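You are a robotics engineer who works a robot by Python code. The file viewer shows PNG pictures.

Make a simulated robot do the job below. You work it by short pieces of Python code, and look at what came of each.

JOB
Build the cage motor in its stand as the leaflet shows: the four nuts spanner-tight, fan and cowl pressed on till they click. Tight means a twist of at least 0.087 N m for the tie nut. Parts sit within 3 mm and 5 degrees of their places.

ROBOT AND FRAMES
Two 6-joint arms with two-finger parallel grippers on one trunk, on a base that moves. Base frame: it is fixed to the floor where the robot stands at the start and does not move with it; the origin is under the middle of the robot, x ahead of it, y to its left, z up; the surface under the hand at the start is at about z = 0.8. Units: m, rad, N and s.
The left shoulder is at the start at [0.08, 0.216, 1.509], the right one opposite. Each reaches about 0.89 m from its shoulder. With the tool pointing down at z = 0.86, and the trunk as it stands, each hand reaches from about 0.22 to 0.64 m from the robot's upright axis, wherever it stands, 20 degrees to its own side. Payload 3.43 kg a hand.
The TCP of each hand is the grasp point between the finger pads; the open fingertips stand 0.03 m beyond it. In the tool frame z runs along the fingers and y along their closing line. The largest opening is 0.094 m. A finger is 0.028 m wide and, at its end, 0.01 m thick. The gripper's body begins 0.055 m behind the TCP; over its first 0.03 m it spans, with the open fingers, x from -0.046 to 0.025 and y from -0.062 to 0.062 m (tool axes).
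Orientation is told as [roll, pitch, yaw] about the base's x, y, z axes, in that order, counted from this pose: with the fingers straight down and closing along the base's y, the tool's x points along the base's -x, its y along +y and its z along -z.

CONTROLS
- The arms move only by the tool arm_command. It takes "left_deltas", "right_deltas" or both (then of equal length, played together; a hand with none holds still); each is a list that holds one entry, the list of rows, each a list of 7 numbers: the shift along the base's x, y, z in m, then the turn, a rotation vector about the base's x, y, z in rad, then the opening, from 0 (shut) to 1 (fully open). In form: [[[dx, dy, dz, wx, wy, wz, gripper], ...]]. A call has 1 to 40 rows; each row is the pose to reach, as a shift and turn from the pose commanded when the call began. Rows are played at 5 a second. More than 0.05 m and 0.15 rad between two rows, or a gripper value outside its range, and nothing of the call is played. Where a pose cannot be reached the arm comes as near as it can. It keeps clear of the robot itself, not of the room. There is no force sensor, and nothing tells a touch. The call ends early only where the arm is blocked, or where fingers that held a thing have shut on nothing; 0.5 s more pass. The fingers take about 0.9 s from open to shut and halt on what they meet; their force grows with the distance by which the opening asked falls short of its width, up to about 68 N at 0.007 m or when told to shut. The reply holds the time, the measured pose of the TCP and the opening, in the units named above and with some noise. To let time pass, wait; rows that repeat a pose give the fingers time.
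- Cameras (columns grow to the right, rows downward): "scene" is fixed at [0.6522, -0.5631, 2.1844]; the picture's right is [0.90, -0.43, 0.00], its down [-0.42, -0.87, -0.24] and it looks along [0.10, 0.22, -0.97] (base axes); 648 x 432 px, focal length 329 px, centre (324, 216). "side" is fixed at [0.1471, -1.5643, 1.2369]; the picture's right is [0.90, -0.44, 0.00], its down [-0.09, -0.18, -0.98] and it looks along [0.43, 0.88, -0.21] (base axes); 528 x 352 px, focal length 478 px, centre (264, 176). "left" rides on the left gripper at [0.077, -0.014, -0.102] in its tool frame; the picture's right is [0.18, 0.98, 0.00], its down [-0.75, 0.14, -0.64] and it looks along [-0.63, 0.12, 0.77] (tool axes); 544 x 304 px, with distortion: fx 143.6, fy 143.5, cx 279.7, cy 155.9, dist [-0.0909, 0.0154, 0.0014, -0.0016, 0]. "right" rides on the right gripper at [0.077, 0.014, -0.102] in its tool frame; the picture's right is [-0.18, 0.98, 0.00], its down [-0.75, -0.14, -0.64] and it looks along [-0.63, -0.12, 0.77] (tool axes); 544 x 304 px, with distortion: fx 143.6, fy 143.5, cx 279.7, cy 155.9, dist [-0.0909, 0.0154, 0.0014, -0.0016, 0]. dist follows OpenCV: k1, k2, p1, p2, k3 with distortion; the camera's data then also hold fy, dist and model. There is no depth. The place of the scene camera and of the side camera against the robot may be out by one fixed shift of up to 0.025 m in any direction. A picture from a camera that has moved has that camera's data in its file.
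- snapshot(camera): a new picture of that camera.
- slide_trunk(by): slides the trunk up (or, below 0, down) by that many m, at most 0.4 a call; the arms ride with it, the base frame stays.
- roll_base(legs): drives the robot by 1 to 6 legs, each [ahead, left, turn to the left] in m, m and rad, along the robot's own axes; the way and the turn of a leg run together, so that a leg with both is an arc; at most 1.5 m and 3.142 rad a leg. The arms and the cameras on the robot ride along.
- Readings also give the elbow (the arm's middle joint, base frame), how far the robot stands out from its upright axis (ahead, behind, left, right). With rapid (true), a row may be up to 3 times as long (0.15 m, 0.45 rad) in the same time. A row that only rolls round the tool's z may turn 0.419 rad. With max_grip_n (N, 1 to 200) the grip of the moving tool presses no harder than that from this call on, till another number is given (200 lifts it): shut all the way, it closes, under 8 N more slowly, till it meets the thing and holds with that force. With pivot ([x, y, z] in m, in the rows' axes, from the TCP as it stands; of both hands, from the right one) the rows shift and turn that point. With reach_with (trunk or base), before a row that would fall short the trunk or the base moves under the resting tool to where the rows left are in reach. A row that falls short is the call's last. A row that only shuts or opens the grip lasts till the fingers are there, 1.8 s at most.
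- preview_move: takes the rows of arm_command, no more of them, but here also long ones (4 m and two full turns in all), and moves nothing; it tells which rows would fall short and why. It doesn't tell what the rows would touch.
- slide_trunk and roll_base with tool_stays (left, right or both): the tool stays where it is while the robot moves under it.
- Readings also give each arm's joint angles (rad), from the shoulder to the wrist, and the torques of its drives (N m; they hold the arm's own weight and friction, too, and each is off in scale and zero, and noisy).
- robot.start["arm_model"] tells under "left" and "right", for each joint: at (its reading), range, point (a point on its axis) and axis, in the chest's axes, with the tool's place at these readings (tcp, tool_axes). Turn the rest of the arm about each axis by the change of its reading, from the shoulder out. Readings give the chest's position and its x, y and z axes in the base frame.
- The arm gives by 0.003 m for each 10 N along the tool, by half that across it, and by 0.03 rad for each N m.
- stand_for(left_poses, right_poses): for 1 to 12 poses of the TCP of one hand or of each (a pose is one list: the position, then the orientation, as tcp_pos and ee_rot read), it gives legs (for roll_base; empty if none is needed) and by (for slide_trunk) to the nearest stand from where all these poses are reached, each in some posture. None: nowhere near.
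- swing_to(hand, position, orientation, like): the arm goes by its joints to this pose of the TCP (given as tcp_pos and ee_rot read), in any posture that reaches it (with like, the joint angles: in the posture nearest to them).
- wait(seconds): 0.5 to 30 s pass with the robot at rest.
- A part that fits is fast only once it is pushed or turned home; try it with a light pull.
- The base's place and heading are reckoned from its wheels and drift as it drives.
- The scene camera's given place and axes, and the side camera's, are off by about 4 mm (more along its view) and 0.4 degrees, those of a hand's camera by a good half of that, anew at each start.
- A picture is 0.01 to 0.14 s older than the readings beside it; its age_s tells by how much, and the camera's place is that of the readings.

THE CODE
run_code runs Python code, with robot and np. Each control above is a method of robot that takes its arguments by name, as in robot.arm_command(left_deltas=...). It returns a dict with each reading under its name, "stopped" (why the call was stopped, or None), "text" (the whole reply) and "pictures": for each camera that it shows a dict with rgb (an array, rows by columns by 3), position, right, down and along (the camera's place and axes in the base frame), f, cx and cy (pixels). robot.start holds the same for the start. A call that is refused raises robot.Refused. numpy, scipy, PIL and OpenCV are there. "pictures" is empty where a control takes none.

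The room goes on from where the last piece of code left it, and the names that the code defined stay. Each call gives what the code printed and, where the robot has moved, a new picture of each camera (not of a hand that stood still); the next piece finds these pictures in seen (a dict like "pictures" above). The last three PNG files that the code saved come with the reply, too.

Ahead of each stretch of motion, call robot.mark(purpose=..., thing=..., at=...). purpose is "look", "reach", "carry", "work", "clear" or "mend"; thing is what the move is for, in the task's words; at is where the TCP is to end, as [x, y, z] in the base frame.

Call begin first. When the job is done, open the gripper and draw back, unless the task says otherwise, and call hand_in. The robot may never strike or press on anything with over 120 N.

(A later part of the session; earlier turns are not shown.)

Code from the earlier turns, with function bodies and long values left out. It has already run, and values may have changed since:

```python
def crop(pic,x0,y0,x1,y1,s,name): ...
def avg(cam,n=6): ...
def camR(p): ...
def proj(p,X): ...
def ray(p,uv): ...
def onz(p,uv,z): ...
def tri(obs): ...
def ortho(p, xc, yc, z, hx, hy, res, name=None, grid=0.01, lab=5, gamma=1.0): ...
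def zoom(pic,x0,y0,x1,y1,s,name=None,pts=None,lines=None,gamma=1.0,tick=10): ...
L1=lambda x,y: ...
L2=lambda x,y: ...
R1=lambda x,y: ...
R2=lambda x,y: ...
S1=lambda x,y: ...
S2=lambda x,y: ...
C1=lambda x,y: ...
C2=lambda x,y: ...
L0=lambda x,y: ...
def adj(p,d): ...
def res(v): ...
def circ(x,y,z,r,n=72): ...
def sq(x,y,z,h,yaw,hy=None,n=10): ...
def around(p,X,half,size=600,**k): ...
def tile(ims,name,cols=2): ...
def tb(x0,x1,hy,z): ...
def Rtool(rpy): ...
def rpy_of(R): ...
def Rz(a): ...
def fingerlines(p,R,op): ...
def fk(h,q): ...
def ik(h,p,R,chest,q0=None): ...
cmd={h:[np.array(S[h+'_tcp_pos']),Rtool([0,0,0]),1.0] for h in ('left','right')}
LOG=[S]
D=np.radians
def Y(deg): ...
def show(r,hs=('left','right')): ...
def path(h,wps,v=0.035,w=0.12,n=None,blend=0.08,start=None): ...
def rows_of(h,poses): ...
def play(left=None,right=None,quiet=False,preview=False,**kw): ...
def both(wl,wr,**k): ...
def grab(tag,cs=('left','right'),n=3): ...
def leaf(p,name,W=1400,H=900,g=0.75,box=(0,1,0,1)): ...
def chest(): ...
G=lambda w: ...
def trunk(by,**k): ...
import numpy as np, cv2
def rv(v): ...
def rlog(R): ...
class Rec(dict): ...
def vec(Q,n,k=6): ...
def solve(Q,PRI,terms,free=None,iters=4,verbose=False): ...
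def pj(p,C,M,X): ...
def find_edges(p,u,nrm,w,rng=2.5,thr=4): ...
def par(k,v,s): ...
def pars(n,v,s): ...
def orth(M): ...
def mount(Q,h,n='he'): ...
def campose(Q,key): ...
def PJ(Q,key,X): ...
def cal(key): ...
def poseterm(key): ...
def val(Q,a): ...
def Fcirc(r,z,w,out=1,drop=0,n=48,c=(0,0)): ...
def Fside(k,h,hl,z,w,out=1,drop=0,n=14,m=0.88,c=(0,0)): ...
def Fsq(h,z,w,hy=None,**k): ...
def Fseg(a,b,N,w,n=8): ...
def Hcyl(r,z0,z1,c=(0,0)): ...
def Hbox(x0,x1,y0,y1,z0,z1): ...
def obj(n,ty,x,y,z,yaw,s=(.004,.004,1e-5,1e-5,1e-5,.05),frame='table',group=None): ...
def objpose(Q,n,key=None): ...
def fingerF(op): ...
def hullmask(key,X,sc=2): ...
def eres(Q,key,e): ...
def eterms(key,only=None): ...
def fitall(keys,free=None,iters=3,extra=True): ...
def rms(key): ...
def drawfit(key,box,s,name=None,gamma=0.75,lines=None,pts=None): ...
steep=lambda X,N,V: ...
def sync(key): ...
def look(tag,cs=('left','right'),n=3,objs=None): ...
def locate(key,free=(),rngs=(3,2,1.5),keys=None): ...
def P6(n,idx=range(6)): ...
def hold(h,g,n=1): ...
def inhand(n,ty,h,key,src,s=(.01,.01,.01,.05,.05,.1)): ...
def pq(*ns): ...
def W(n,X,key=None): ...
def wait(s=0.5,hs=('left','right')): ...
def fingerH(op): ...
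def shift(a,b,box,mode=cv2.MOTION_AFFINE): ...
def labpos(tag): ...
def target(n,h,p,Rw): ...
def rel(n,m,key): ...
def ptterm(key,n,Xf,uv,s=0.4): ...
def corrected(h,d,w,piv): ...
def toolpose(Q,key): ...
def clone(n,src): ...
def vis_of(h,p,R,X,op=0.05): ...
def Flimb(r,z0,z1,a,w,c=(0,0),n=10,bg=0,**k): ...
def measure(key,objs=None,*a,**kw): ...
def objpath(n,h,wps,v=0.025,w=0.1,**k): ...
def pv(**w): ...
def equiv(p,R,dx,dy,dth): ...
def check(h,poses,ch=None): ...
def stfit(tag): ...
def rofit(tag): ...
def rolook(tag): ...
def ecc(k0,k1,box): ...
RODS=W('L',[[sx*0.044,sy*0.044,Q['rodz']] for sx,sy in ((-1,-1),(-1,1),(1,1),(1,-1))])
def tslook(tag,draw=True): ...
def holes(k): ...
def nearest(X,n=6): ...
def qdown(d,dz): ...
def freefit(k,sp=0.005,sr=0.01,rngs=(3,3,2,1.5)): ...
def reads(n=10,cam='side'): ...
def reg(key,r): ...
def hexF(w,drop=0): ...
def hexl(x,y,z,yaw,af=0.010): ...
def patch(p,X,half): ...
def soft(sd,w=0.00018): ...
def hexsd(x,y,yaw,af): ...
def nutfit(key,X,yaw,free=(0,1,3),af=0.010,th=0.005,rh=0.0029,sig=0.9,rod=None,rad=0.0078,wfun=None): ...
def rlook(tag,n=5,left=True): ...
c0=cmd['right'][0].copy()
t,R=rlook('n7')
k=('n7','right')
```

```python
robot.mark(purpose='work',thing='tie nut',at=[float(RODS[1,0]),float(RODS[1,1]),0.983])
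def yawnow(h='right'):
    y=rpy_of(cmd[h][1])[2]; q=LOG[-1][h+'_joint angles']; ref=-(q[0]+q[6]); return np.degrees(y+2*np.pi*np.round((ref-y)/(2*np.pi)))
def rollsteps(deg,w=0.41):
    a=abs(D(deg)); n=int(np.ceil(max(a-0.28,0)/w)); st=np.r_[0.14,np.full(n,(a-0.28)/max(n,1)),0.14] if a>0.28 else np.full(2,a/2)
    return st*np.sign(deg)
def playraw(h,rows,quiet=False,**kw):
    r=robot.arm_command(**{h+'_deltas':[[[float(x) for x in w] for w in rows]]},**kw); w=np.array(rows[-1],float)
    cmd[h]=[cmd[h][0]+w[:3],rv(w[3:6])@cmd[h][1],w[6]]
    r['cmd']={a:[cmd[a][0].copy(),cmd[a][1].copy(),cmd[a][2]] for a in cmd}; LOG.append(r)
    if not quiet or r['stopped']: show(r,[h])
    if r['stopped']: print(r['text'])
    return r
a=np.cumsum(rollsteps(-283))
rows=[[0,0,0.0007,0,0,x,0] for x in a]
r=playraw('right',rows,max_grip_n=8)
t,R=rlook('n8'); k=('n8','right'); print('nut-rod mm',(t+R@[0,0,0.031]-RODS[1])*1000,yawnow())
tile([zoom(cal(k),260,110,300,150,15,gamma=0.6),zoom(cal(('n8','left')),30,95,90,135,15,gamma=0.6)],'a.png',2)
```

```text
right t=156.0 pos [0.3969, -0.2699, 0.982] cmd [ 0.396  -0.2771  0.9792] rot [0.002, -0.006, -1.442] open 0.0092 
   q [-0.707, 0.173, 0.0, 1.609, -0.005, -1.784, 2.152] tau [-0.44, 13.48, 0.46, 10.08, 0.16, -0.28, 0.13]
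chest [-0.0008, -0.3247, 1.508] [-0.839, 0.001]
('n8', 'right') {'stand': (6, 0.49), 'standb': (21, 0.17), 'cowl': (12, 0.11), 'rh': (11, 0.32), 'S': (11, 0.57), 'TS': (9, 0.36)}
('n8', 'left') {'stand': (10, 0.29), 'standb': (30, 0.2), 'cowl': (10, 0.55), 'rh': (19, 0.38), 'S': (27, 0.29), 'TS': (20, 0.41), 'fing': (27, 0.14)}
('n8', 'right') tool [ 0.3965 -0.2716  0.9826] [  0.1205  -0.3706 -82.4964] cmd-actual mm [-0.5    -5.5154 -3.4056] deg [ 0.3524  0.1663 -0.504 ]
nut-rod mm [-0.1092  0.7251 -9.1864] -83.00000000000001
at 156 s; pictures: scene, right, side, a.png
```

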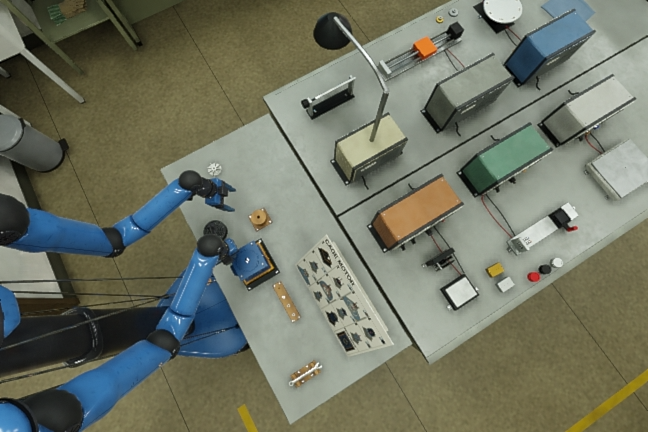

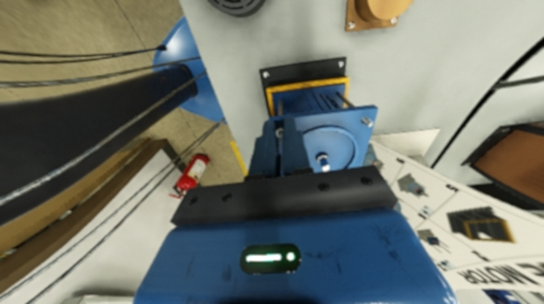

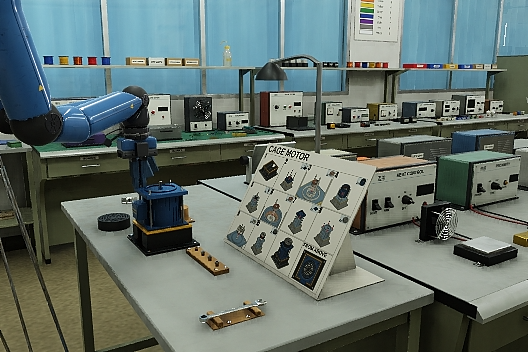

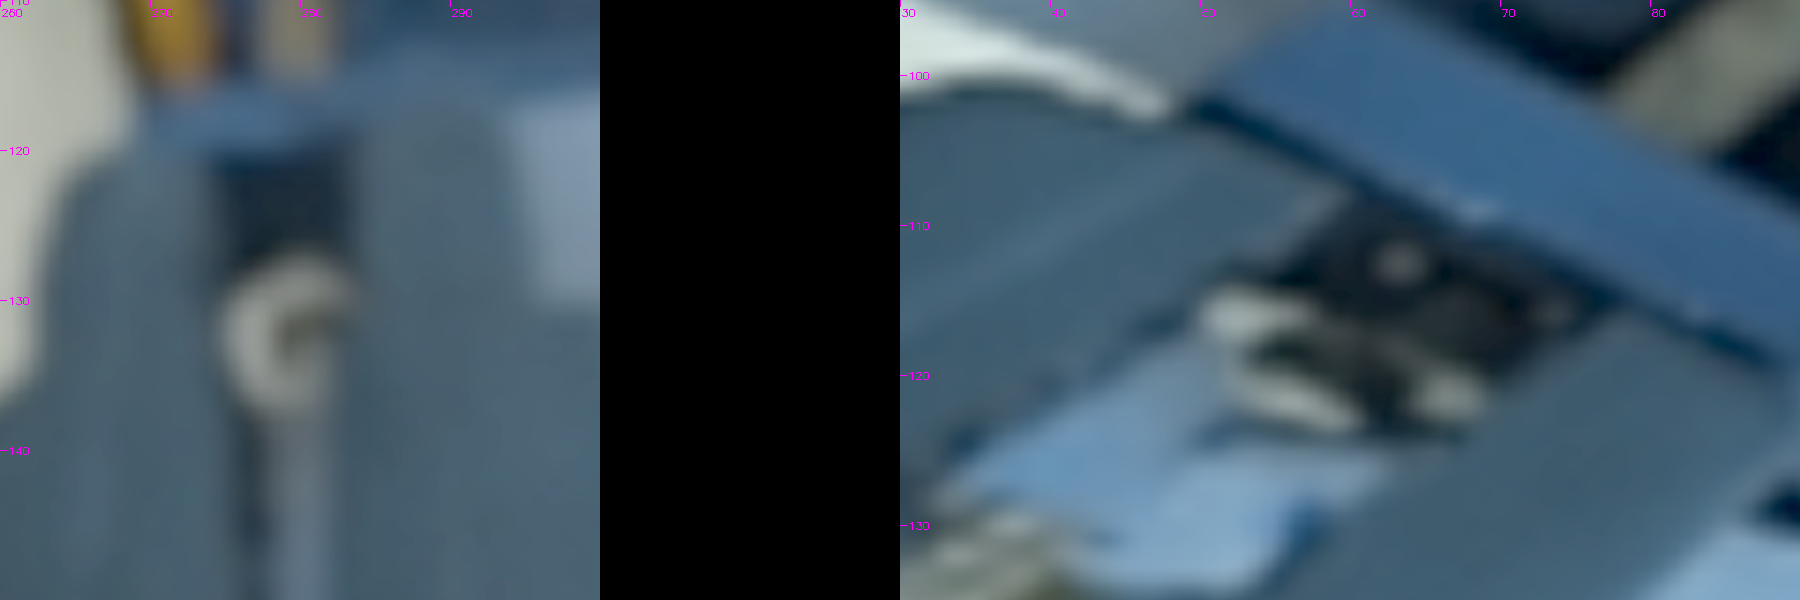

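```python
def elev(key,X,hw=0.016,z0=0.938,z1=0.968,res=0.00004,gamma=0.6,lines=(),off=0):
    p=cal(key); v=np.array(X[:2])-p['position'][:2]; v/=np.linalg.norm(v); e=np.array([v[1],-v[0]]); O=np.array(X[:2])+off*v
    s=np.arange(-hw,hw,res); z=np.arange(z1,z0,-res); P_=np.zeros((len(z),len(s),3)); P_[...,:2]=O+s[None,:,None]*e; P_[...,2]=z[:,None]
    u=proj(p,P_).astype(np.float32); im=cv2.remap(p['rgb'],u[...,0],u[...,1],cv2.INTER_CUBIC); im=(255*(im/255.)**gamma).astype(np.uint8)
    for zz in np.arange(np.ceil(z0*500)/500,z1,0.002):
        y=int((z1-zz)/res); cv2.line(im,(0,y),(12,y),(255,0,255),1); cv2.putText(im,'%.3f'%zz,(14,y+4),0,0.4,(255,0,255),1)
    C=p['position']; cols=[(255,0,0),(0,255,0),(255,0,255),(0,255,255),(255,128,0)]
    for i,L in enumerate(lines):
        d=np.array(L)-C; t=((O-C[:2])@v)/(d[:,:2]@v); Xp=C+d*t[:,None]
        uv=np.stack([((Xp[:,:2]-O)@e+hw)/res,(z1-Xp[:,2])/res],1); cv2.polylines(im,[(uv*16).round().astype(np.int32)],False,cols[i%5],1,cv2.LINE_AA,4)
    return im
x,y=RODS[1,:2]; ya=D(-82.5)
ln=[circ(*RODS[1],0.0025),hexl(x,y,0.9566,ya),hexl(x,y,0.9516,ya),circ(x,y,0.9495,0.0035)]
tile([elev(('n8','left'),RODS[1]),elev(('n8','left'),RODS[1],lines=ln),elev(('f1','left'),RODS[1],lines=[ln[0],ln[3],W('TS',sq(0,0,0.0185,0.0556,0))],gamma=0.9)],'a.png',2)
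```

```text
at 156 s; pictures: a.png
```

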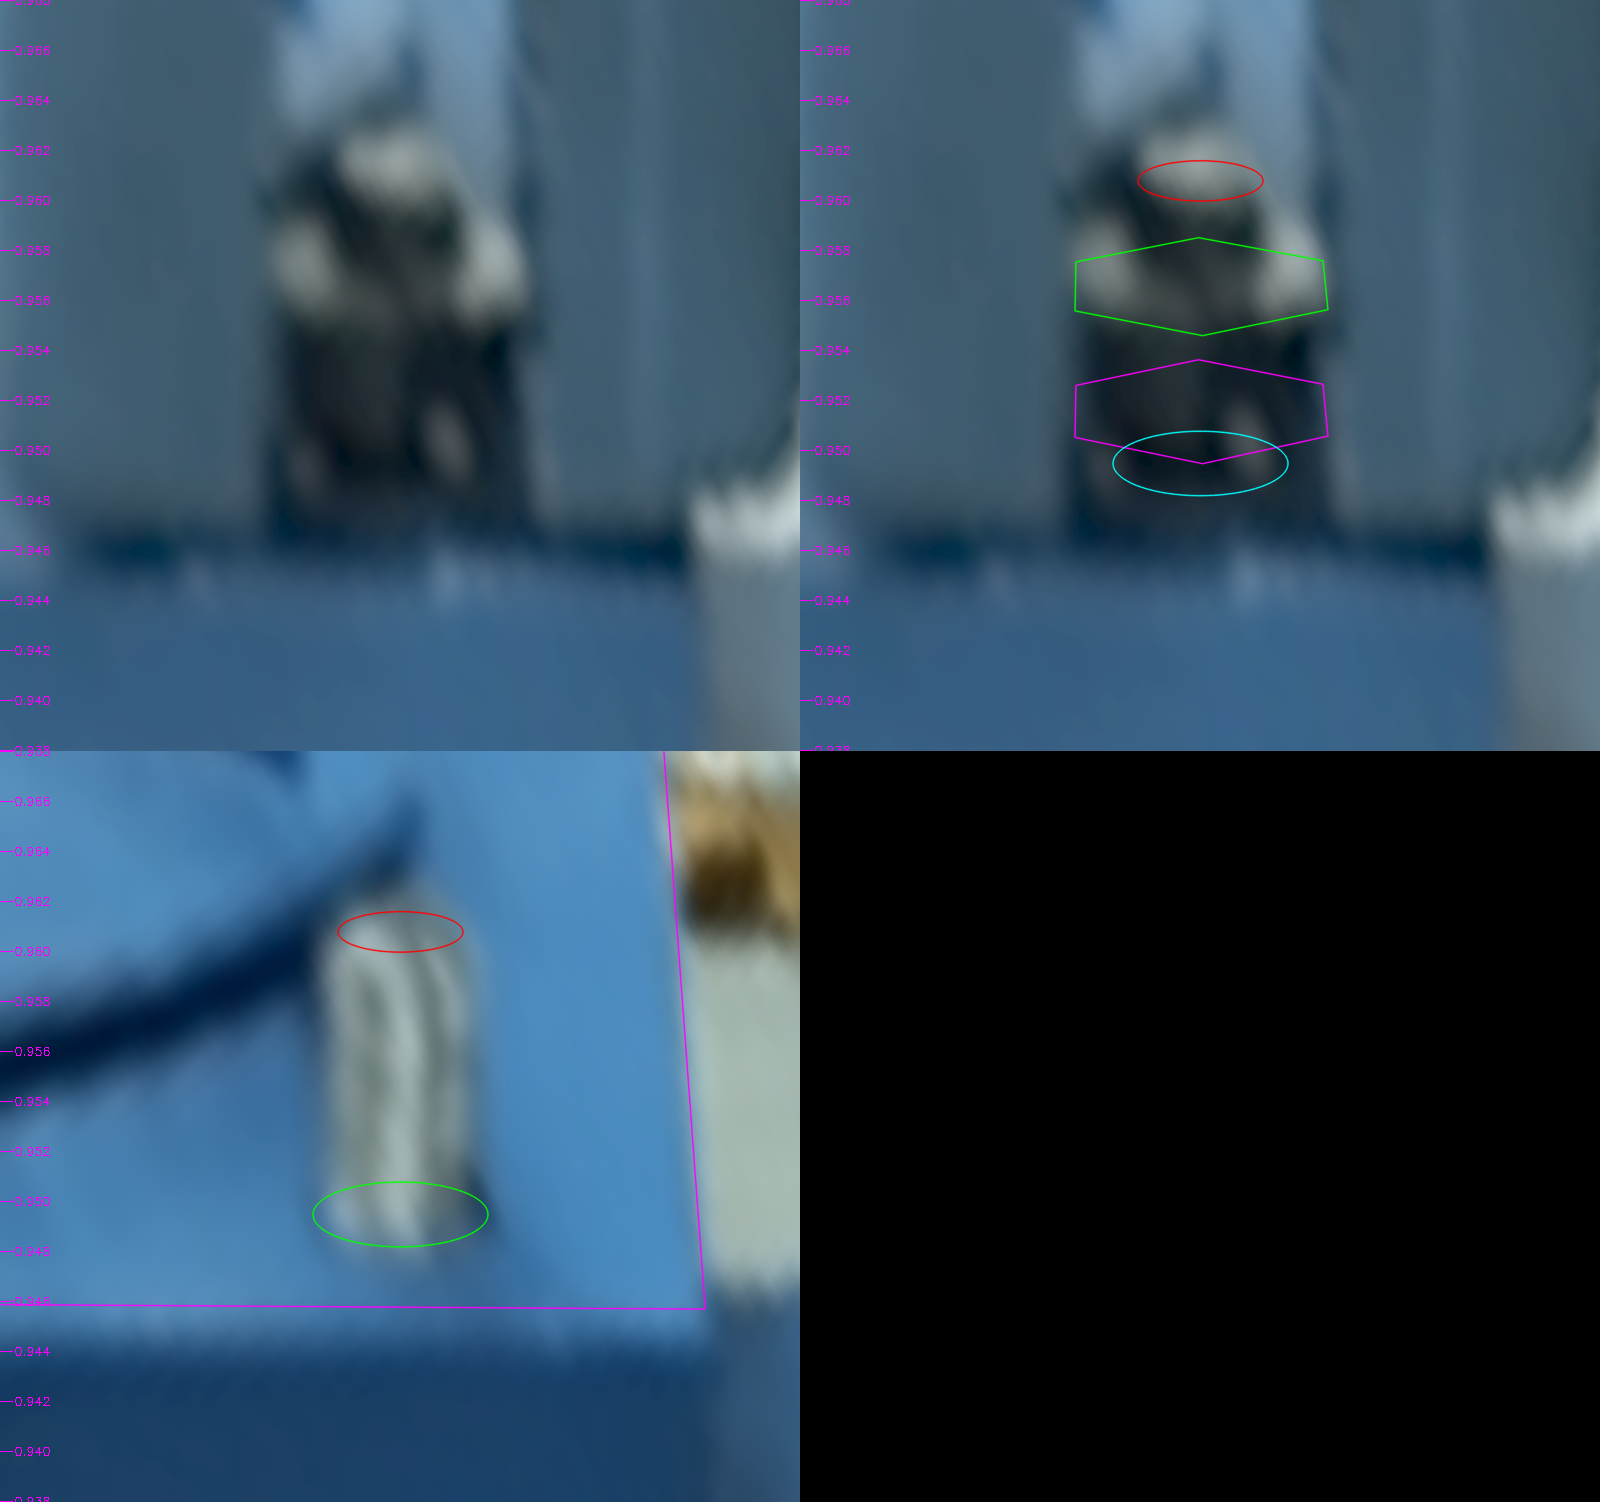

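```python
a=np.cumsum(rollsteps(-44))
r=playraw('right',[[0,0,-0.0008,0,0,x,0] for x in a],max_grip_n=6)
t,R=rlook('n9'); print('nut-rod mm',(t+R@[0,0,0.031]-RODS[1])*1000,yawnow())
r=playraw('right',[[0,0,0.002,0,0,0,0]])
t,R=rlook('n10'); print('nut-rod mm',(t+R@[0,0,0.031]-RODS[1])*1000,yawnow())
tile([zoom(cal((t_,'right')),260,110,300,150,15,gamma=0.6) for t_ in ('n9','n10')]+[elev((t_,'left'),RODS[1],hw=0.024,res=0.00008) for t_ in ('n9','n10')],'a.png',2)
```

```text
right t=157.1 pos [0.3974, -0.2695, 0.9819] cmd [ 0.396  -0.2771  0.9784] rot [0.0, -0.001, -2.217] open 0.0092 
   q [-0.705, 0.175, 0.0, 1.607, 0.0, -1.782, 2.929] tau [0.32, 10.97, 0.61, 8.94, -0.12, -0.55, -0.01]
chest [-0.0006, -0.3247, 1.508] [-0.839, 0.001]
('n9', 'right') {'stand': (6, 0.26), 'standb': (17, 0.09), 'cowl': (48, 0.12), 'nb': (5, 0.49), 'TS': (25, 0.4)}
('n9', 'left') {'stand': (10, 0.39), 'standb': (30, 0.25), 'cowl': (10, 0.53), 'rh': (19, 0.36), 'S': (23, 0.3), 'TS': (20, 0.52), 'fing': (27, 0.14)}
('n9', 'right') tool [ 0.3971 -0.2715  0.9831] [   0.0355   -0.076  -127.1003] cmd-actual mm [-1.1441 -5.6243 -4.6565] deg [ 0.082  -0.0174  0.1003]
nut-rod mm [ 0.4346  0.9799 -8.7362] -126.99999999999999
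right t=157.3 pos [0.3974, -0.2695, 0.9819] cmd [ 0.396  -0.2771  0.9804] rot [0.0, -0.001, -2.217] open 0.0092 
   q [-0.705, 0.173, 0.0, 1.607, 0.0, -1.782, 2.927] tau [0.74, 11.67, 0.64, 10.33, -0.16, -0.79, -0.02]
chest [-0.0004, -0.3246, 1.508] [-0.839, 0.001]
('n10', 'right') {'stand': (6, 0.17), 'standb': (17, 0.07), 'cowl': (48, 0.13), 'nb': (6, 0.3), 'TS': (25, 0.43)}
('n10', 'left') {'stand': (10, 0.26), 'standb': (30, 0.19), 'cowl': (10, 0.37), 'rh': (19, 0.46), 'S': (26, 0.32), 'TS': (20, 0.47), 'fing': (27, 0.14)}
('n10', 'right') tool [ 0.3971 -0.2715  0.9831] [   0.0354   -0.0918 -127.0231] cmd-actual mm [-1.1266 -5.6057 -2.6951] deg [ 0.0946 -0.027   0.0231]
nut-rod mm [ 0.4119  0.9546 -8.6976] -126.99999999999999
at 157 s; pictures: scene, right, side, a.png
```

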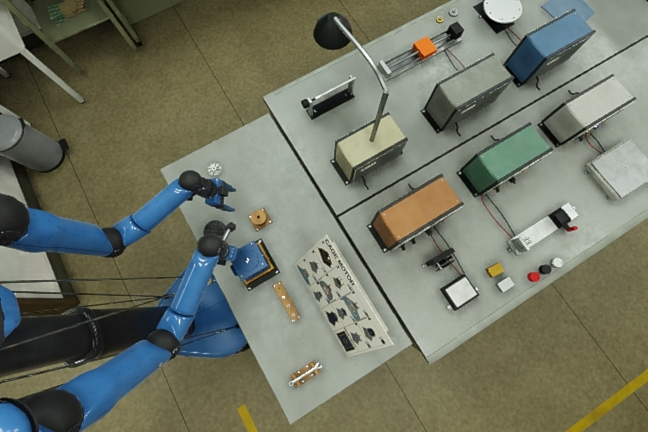

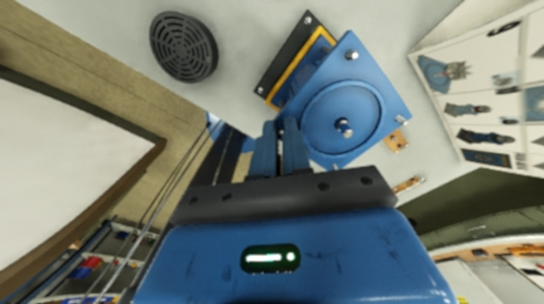

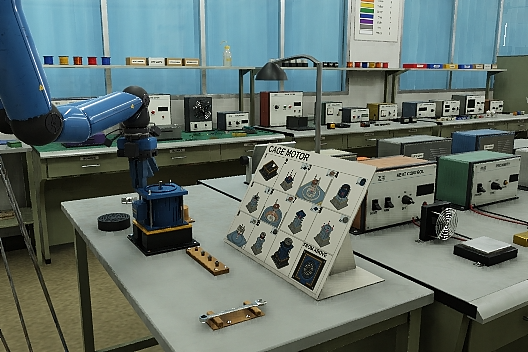

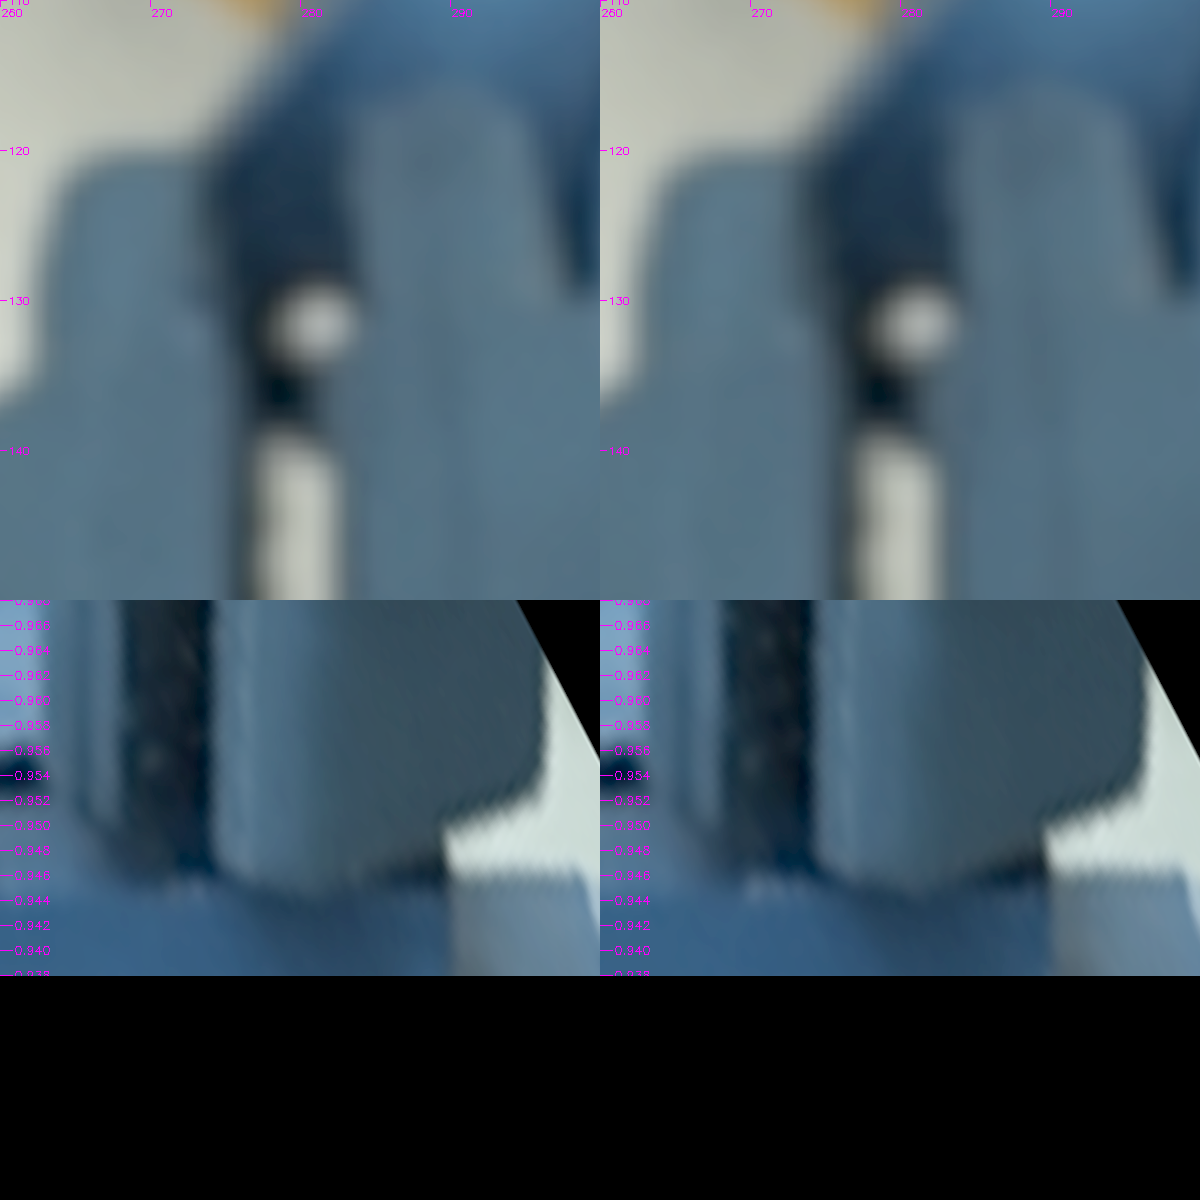

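```python
g=G(0.016)
a=np.cumsum(rollsteps(224))
rows=[[0,0,0.0004,0,0,0,g]]+[[0,0,0.0004,0,0,0,g]]+[[0,0,0.0004,0,0,x,g] for x in a]
r=playraw('right',[[0,0,0,0,0,0,g]]+rows[1:])
t,R=rlook('n11',n=8); print('nut-rod mm',(t+R@[0,0,0.031]-RODS[1])*1000,yawnow())
tile([elev(('n8','left'),RODS[1]),elev(('n11','left'),RODS[1]),zoom(cal(('n11','right')),260,110,300,150,15,gamma=0.6)],'a.png',2)
```

```text
right t=160.6 pos [0.3977, -0.2689, 0.9857] cmd [ 0.396  -0.2771  0.9808] rot [0.002, -0.003, 1.697] open 0.0161 
   q [-0.702, 0.176, 0.0, 1.613, 0.005, -1.789, -0.99] tau [-0.97, 12.46, 0.48, 8.99, 0.24, -0.22, 0.04]
chest [0.0004, -0.3257, 1.5069] [-0.839, 0.001]
('n11', 'right') {'stand': (6, 0.24), 'standb': (15, 0.2), 'cowl': (11, 0.3), 'TS': (43, 0.32)}
('n11', 'left') {'stand': (10, 0.3), 'standb': (30, 0.27), 'cowl': (10, 0.22), 'rh': (19, 0.45), 'S': (23, 0.27), 'TS': (21, 0.29), 'fing': (27, 0.13)}
('n11', 'right') tool [ 0.3983 -0.2727  0.9857] [ 0.1738 -0.1795 97.3179] cmd-actual mm [-2.3318 -4.4206 -4.8652] deg [-0.1564 -0.1949 -0.3182]
nut-rod mm [ 1.5261 -0.0951 -6.1273] 97.00000000000003
at 161 s; pictures: scene, right, side, a.png
```

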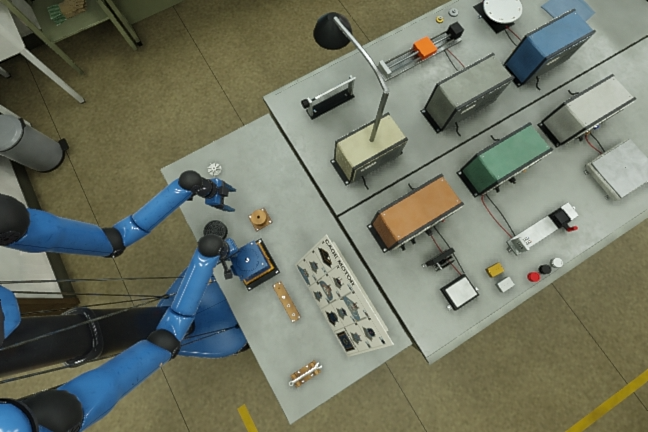

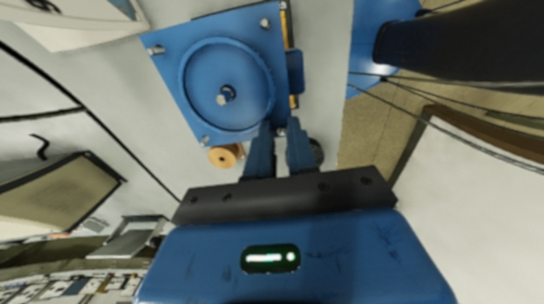

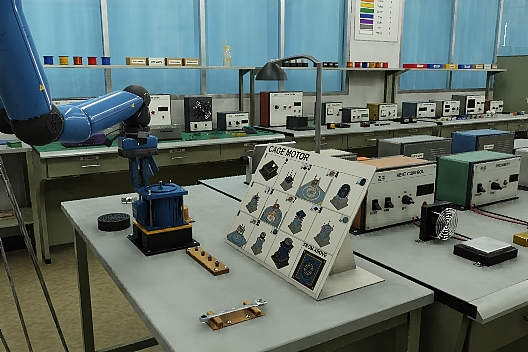

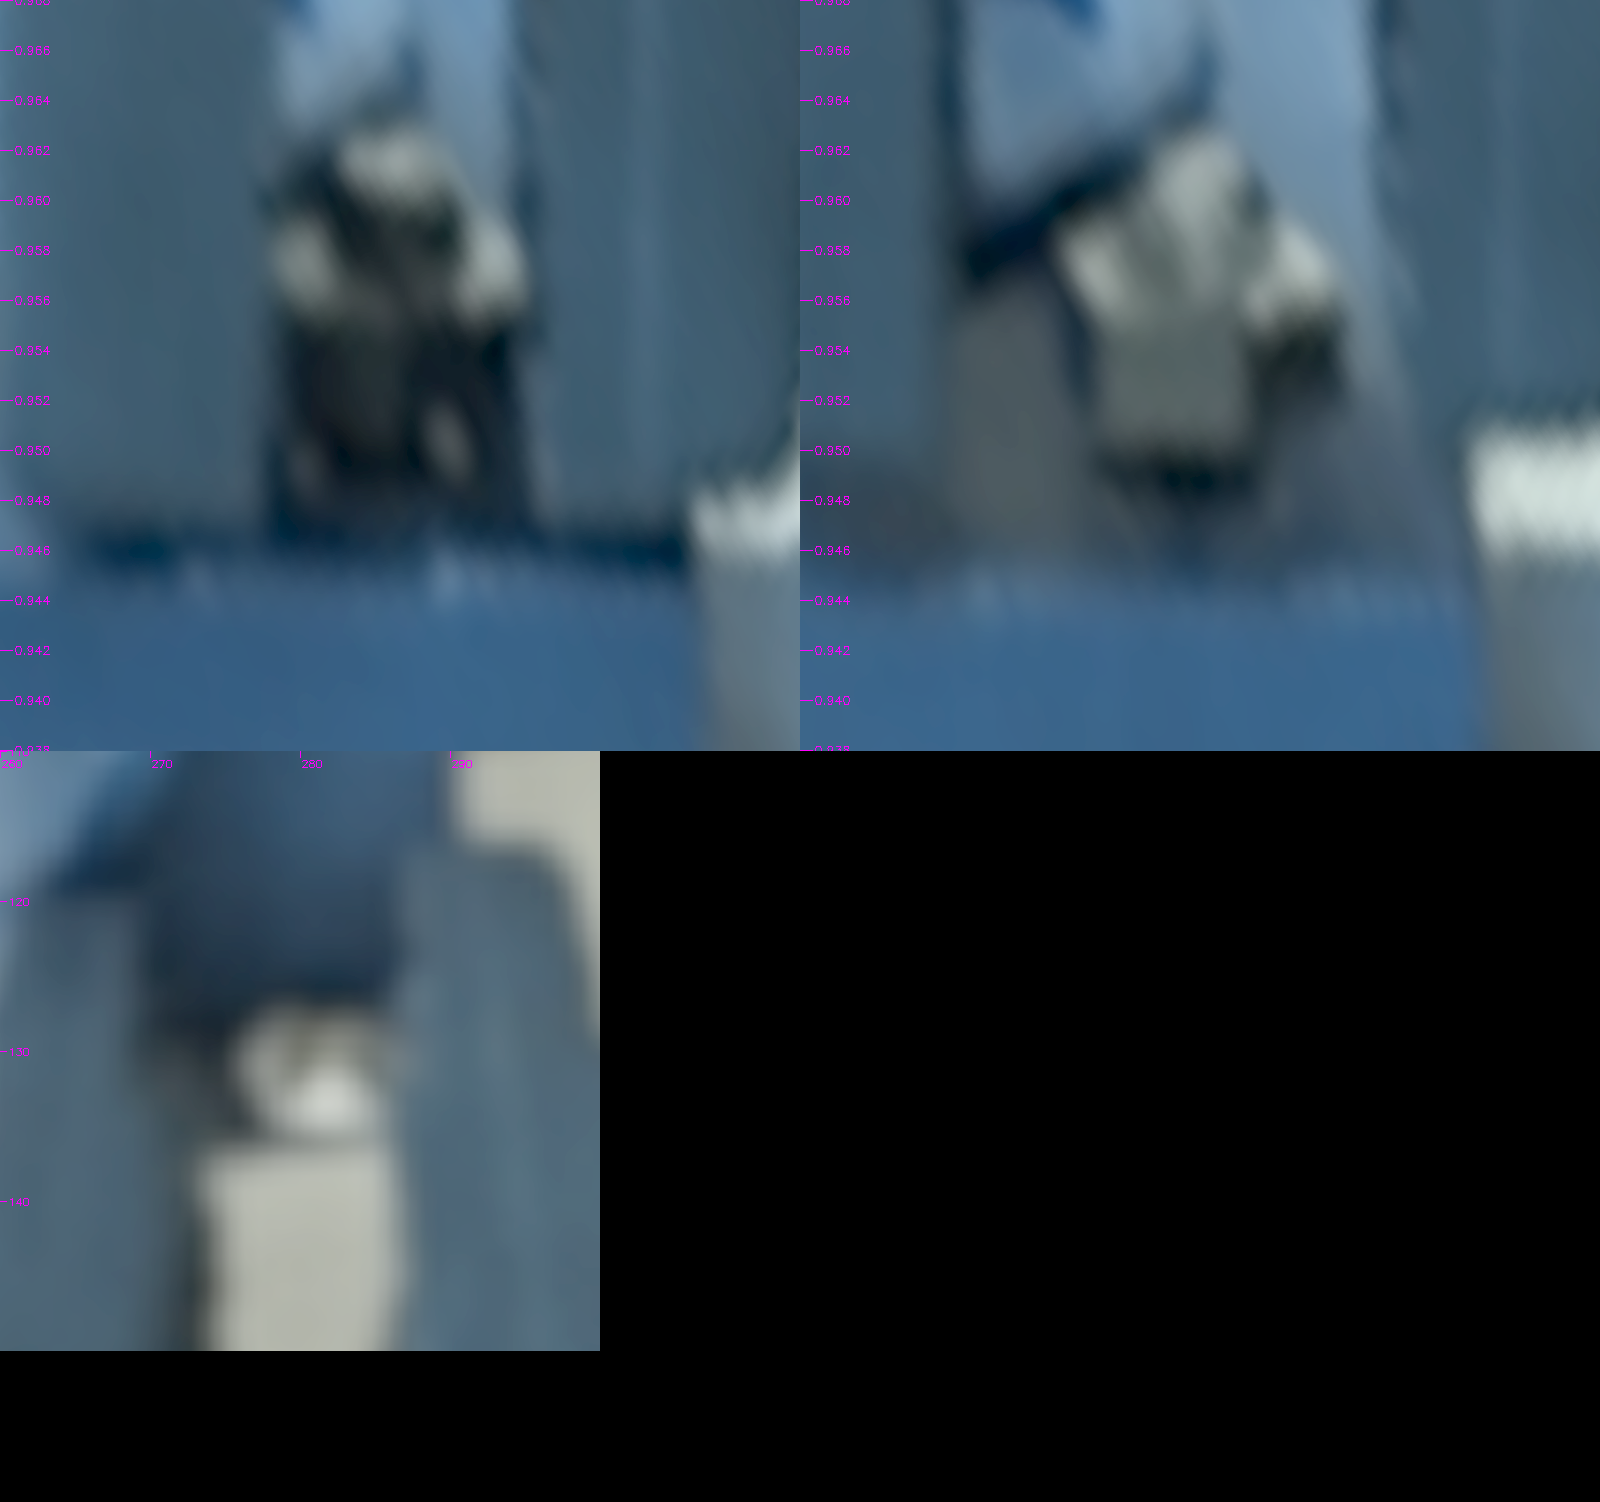

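```python
a=np.cumsum(rollsteps(76)); d=[-0.0011,-0.0001,-0.0012]
r=playraw('right',[d+[0,0,x,g] for x in a]+[d+[0,0,a[-1],0]],max_grip_n=4)
t,R=rlook('n12',left=False); print('tcp-rod mm',(t+R@[0,0,0.031]-RODS[1])*1000,yawnow())
if 0.008<r['right_opening']<0.0105:
    a=np.cumsum(rollsteps(-256))
    r=playraw('right',[[0,0,-0.0003,0,0,x,0] for x in a])
    t,R=rlook('n13',n=8); print('tcp-rod mm',(t+R@[0,0,0.031]-RODS[1])*1000,yawnow())
    tile([elev(('n8','left'),RODS[1]),elev(('n13','left'),RODS[1]),zoom(cal(('n8','right')),260,110,300,150,15,gamma=0.6),zoom(cal(('n13','right')),260,110,300,150,15,gamma=0.6)],'a.png',2)
```

```text
right t=162.9 pos [0.3955, -0.2695, 0.9834] cmd [ 0.3949 -0.2772  0.9796] rot [0.005, -0.001, 3.02] open 0.0097 
   q [-0.709, 0.175, 0.0, 1.611, -0.002, -1.789, -2.309] tau [-0.16, 11.55, 0.22, 9.47, 0.06, -0.36, 0.01]
chest [0.0004, -0.3253, 1.5069] [-0.839, 0.001]
('n12', 'right') {'cowl': (48, 0.34), 'rh': (15, 0.15), 'TS': (33, 0.51)}
('n12', 'right') tool [ 0.3955 -0.2722  0.9846] [  0.3469  -0.0456 173.173 ] cmd-actual mm [-0.6813 -5.0228 -4.9618] deg [ 0.3388 -0.087  -0.1732]
tcp-rod mm [-1.1654  0.1394 -7.2304] 173.00000000000003
right t=165.9 pos [0.3956, -0.2686, 0.9825] cmd [ 0.3949 -0.2772  0.9793] rot [0.003, 0.001, -1.448] open 0.01 
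   q [-0.707, 0.169, 0.0, 1.614, -0.002, -1.78, 2.157] tau [-0.24, 10.14, 0.63, 9.08, 0.24, -0.73, 0.04]
chest [-0.0004, -0.3242, 1.5081] [-0.839, 0.001]
('n13', 'right') {'stand': (6, 0.57), 'standb': (20, 0.14), 'cowl': (13, 0.31), 'rh': (11, 0.63), 'S': (10, 0.69), 'TS': (9, 0.16)}
('n13', 'left') {'stand': (10, 0.19), 'standb': (30, 0.18), 'cowl': (10, 0.7), 'rh': (19, 0.54), 'S': (25, 0.31), 'TS': (21, 0.37), 'fing': (27, 0.13)}
('n13', 'right') tool [ 0.3963 -0.2712  0.983 ] [  0.1979   0.0139 -82.8202] cmd-actual mm [-1.4469 -6.0463 -3.7254] deg [-0.0382  0.1947 -0.1797]
tcp-rod mm [-0.2478  1.3671 -8.7671] -82.99999999999999
at 166 s; pictures: scene, right, side, a.png
```

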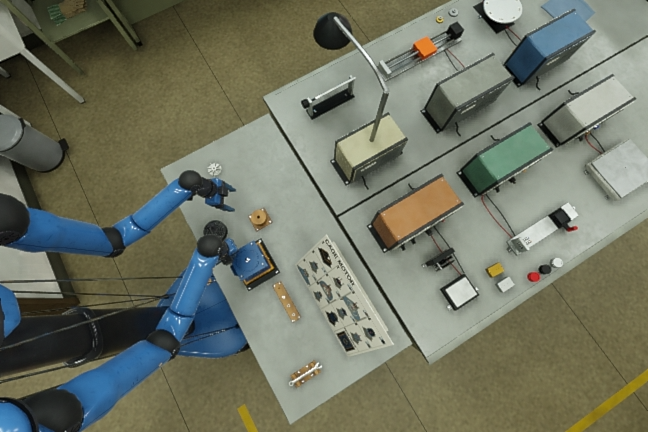

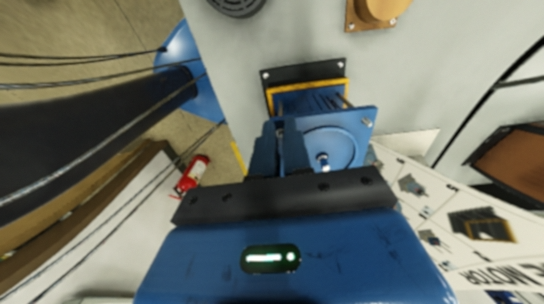

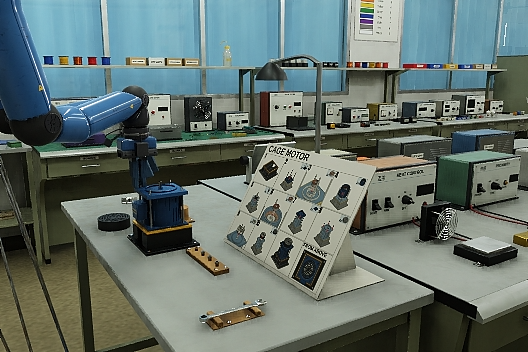

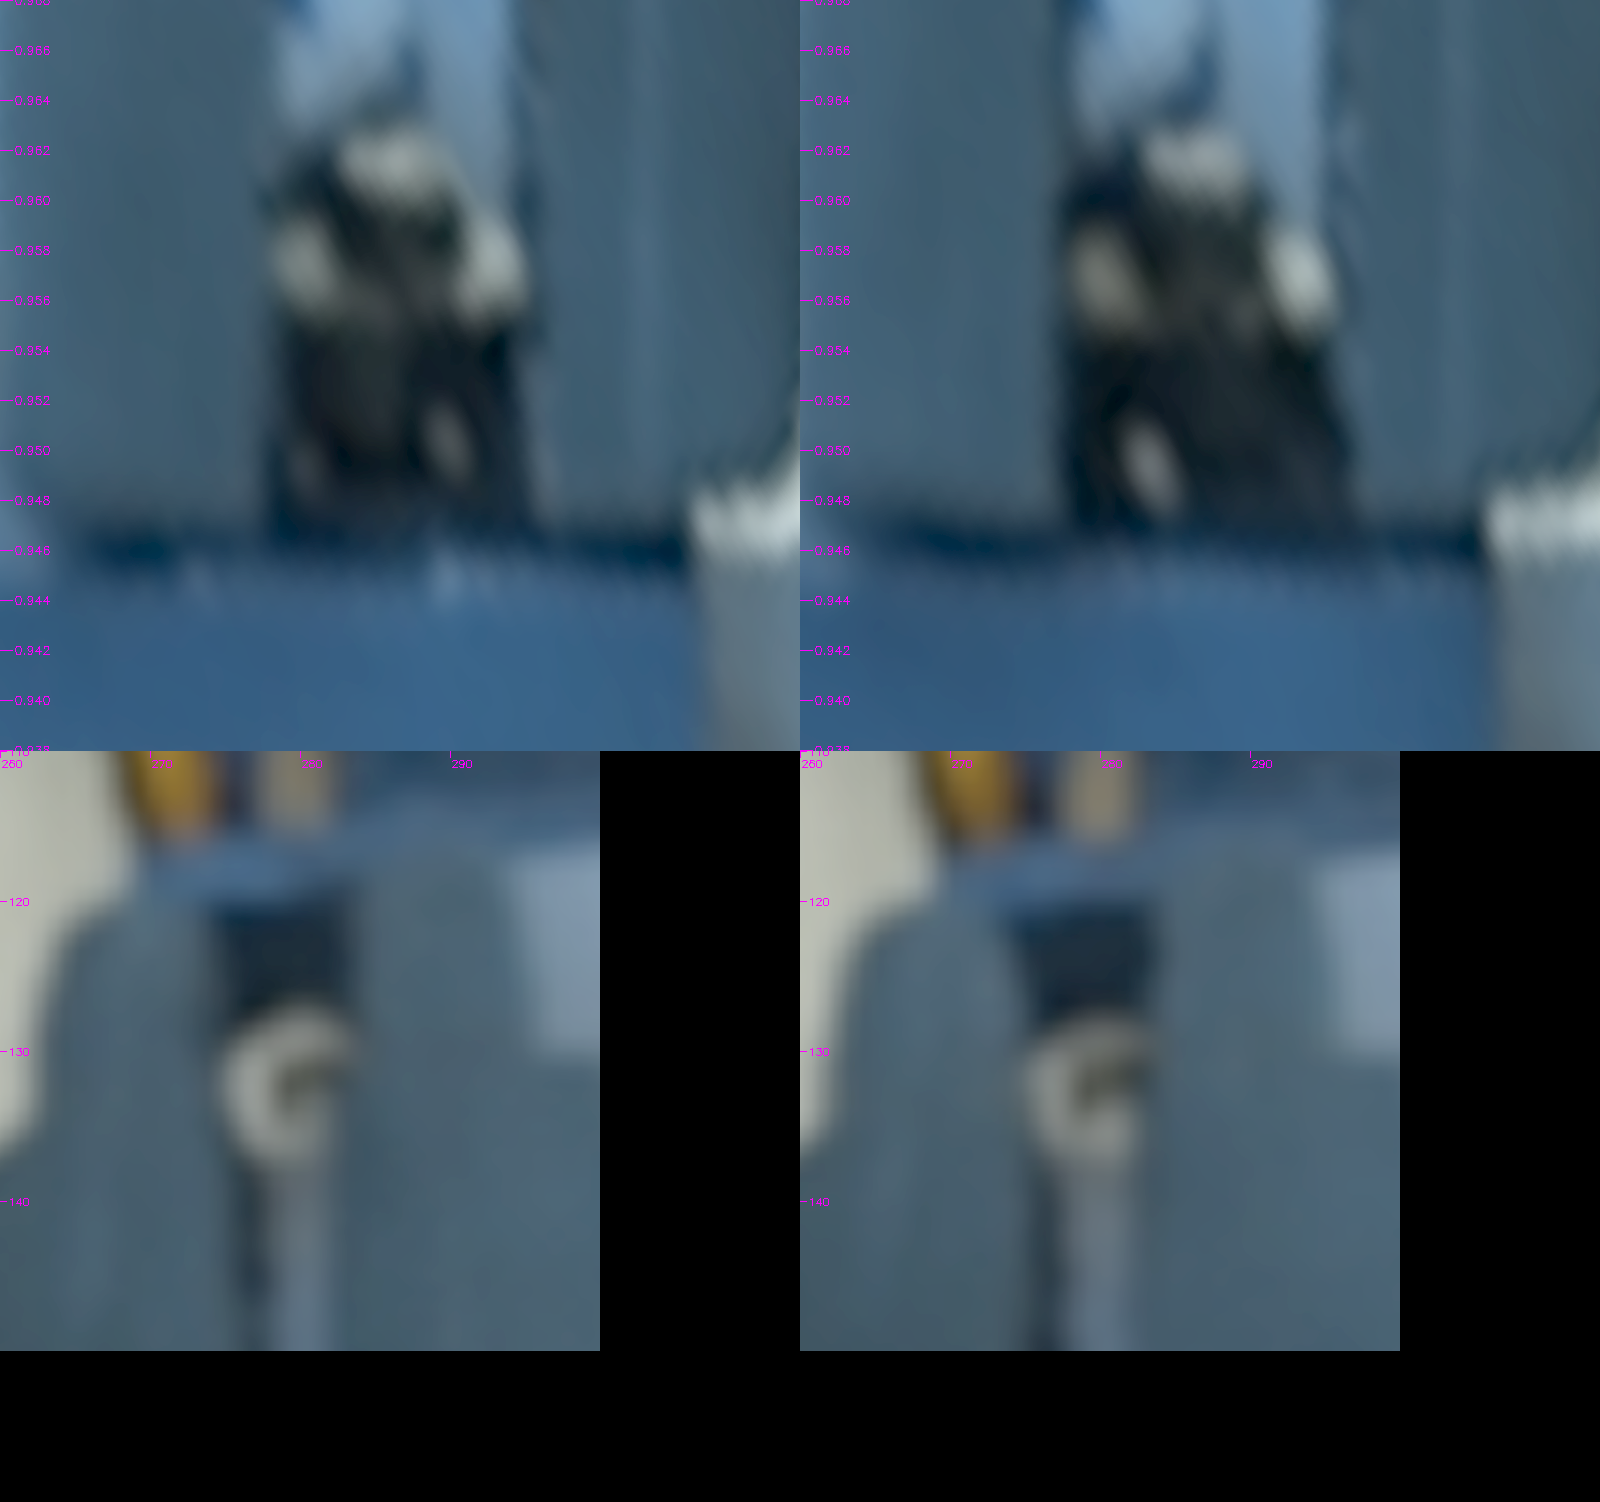

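```python
a=np.cumsum(rollsteps(-30))
r=playraw('right',[[0.0005,0,0.0004,0,0,x,0] for x in a])
t,R=rlook('n14',n=5); print('tcp-rod mm',(t+R@[0,0,0.031]-RODS[1])*1000,yawnow())
tile([elev(('n14','left'),RODS[1]),zoom(cal(('n14','right')),260,110,300,150,15,gamma=0.6)],'a.png',2)
```

```text
right t=166.8 pos [0.3967, -0.2682, 0.9824] cmd [ 0.3954 -0.2772  0.9797] rot [0.001, 0.0, -1.969] open 0.0099 
   q [-0.707, 0.175, 0.0, 1.609, 0.002, -1.782, 2.679] tau [0.35, 10.97, 0.3, 8.99, -0.34, -1.16, 0.09]
chest [-0.0002, -0.3243, 1.5081] [-0.839, 0.001]
('n14', 'right') {'stand': (6, 0.19), 'standb': (18, 0.13), 'cowl': (31, 0.12), 'nb': (1, 0.04), 'S': (2, 1.01), 'TS': (20, 0.2)}
('n14', 'left') {'stand': (10, 0.34), 'standb': (30, 0.17), 'cowl': (10, 0.76), 'rh': (19, 0.72), 'S': (25, 0.27), 'TS': (19, 0.38), 'fing': (27, 0.12)}
('n14', 'right') tool [ 0.3971 -0.2702  0.9834] [   0.0416    0.0364 -112.7039] cmd-actual mm [-1.6904 -6.9824 -3.7199] deg [-0.0174  0.0525 -0.2961]
tcp-rod mm [ 0.4188  2.2919 -8.3728] -112.99999999999994
at 167 s; pictures: scene, right, side, a.png
```

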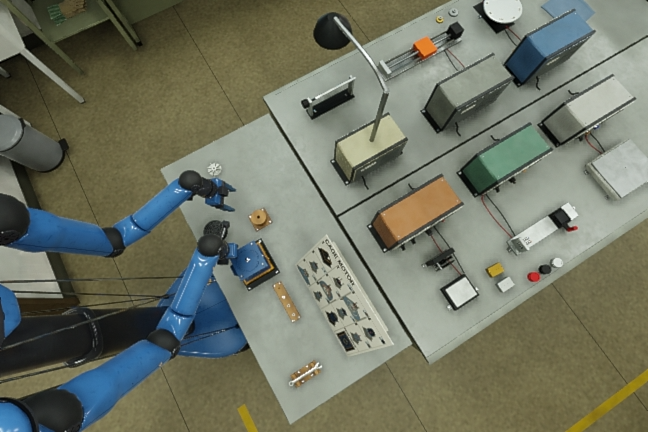

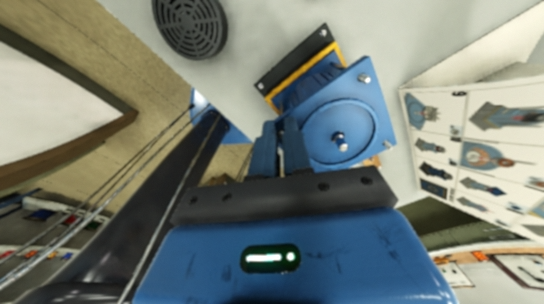

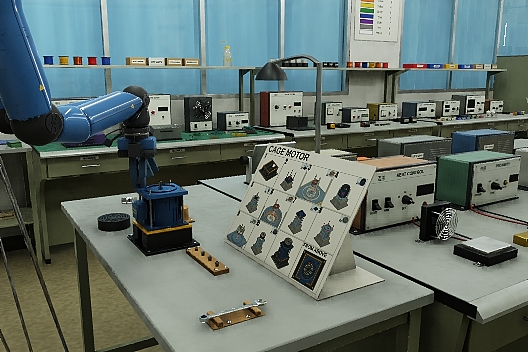

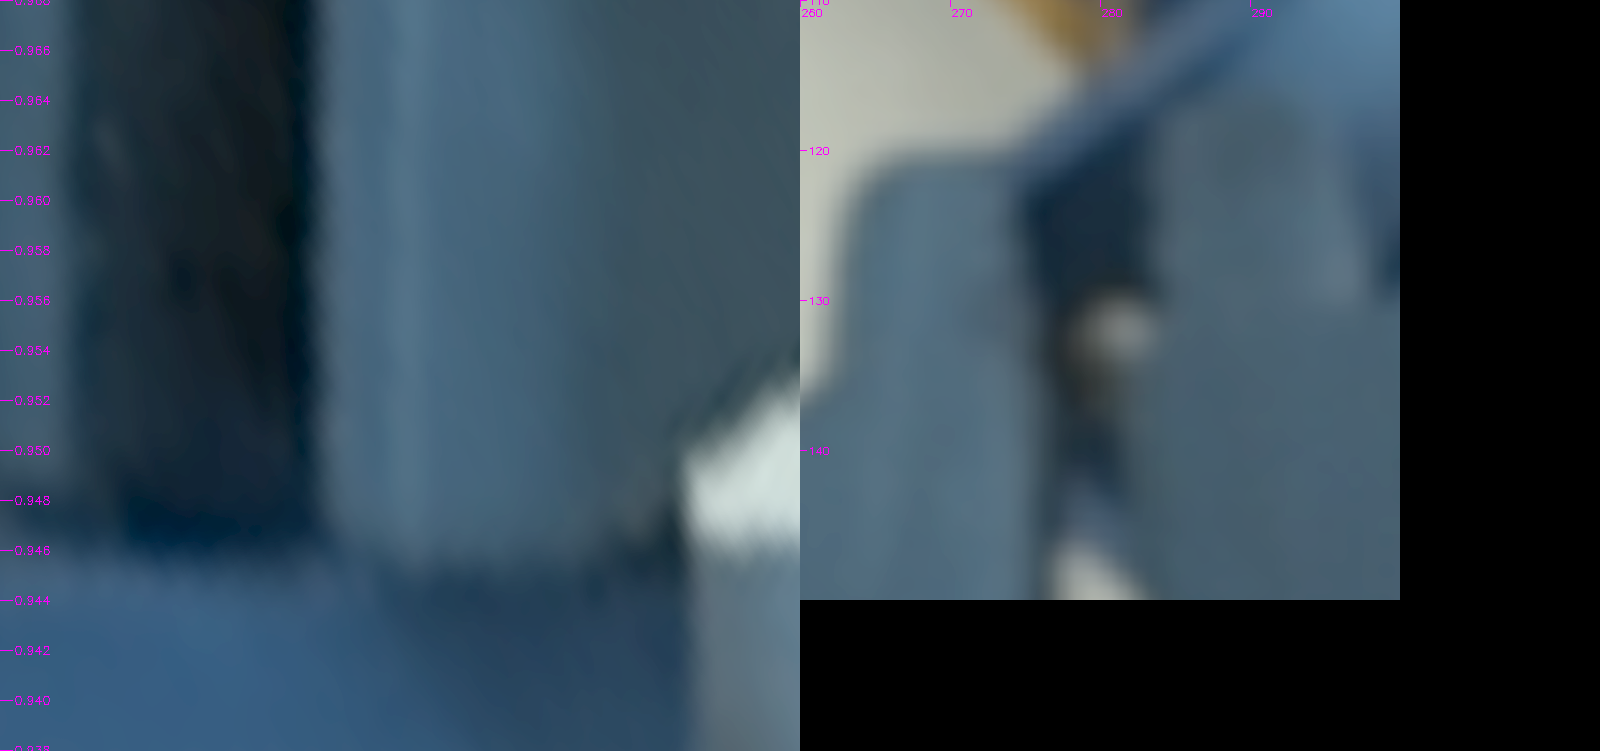

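```python
def windback(deg,d=(0,0,0),up=0.0008,F=4,close=True):
    g=G(0.016); a=np.cumsum(rollsteps(deg)); d=np.array(d,float); du=d+[0,0,up]
    rows=[[0,0,0,0,0,0,g],list(du)+[0,0,0,g]]+[list(du)+[0,0,x,g] for x in a[:-1]]+[list(d)+[0,0,a[-1],g]]
    if close: rows.append(list(d)+[0,0,a[-1],0])
    return playraw('right',rows,max_grip_n=F)
def stroke(deg,d=(0,0,0),**k):
    return playraw('right',[list(d)+[0,0,x,0] for x in np.cumsum(rollsteps(-deg))],**k)
def nlook(tag,j,**k):
    t,R=rlook(tag,**k); e=(t+R@[0,0,0.031]-RODS[j])*1000; print('tip-rod mm',e.round(2),'yaw',round(yawnow(),1)); return e
r=windback(300,(0.0001,-0.0002,0.0004)); nlook('n15',1,left=False)
if 0.008<r['right_opening']<0.0105:
    r=stroke(270); nlook('n16',1,n=8)
    tile([elev(('n13','left'),RODS[1]),elev(('n16','left'),RODS[1]),zoom(cal(('n13','right')),260,110,300,150,15,gamma=0.6),zoom(cal(('n16','right')),260,110,300,150,15,gamma=0.6)],'a.png',2)
```

```text
right t=171.7 pos [0.3954, -0.2691, 0.9844] cmd [ 0.3955 -0.2774  0.9801] rot [0.004, -0.005, -3.008] open 0.01 
   q [-0.707, 0.175, 0.0, 1.614, 0.0, -1.794, -2.562] tau [-0.13, 12.96, 0.46, 9.51, -0.23, 0.44, 0.05]
chest [-0.0025, -0.3259, 1.5081] [-0.839, 0.001]
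('n15', 'right') {'standb': (14, 0.13), 'cowl': (48, 0.29), 'nb': (13, 0.09), 'rh': (10, 0.08), 'TS': (33, 0.49)}
('n15', 'right') tool [ 0.3951 -0.2731  0.9855] [   0.2911   -0.3082 -172.3956] cmd-actual mm [ 0.3308 -4.2868 -5.4175] deg [ 0.3279 -0.2687 -0.6052]
tip-rod mm [-1.68 -0.79 -6.27] yaw 187.0
right t=174.7 pos [0.3967, -0.2681, 0.9841] cmd [ 0.3955 -0.2774  0.9801] rot [0.002, -0.001, -1.446] open 0.0099 
   q [-0.707, 0.173, 0.0, 1.616, 0.0, -1.787, 2.157] tau [1.37, 10.78, 0.33, 9.1, -0.81, -0.37, 0.08]
chest [-0.001, -0.3241, 1.5083] [-0.839, 0.001]
('n16', 'right') {'stand': (6, 0.54), 'standb': (21, 0.16), 'cowl': (13, 0.11), 'rh': (11, 0.53), 'S': (11, 1.17), 'TS': (9, 0.21)}
('n16', 'left') {'stand': (10, 0.18), 'standb': (30, 0.2), 'cowl': (10, 0.82), 'rh': (19, 0.61), 'S': (24, 0.32), 'TS': (21, 0.49), 'fing': (27, 0.12)}
('n16', 'right') tool [ 0.3964 -0.2705  0.9851] [  0.0874  -0.0659 -82.7347] cmd-actual mm [-0.903  -6.9001 -5.0152] deg [ 0.0545  0.0949 -0.2653]
tip-rod mm [-0.25  1.97 -6.68] yaw -83.0
at 175 s; pictures: scene, right, side, a.png
```

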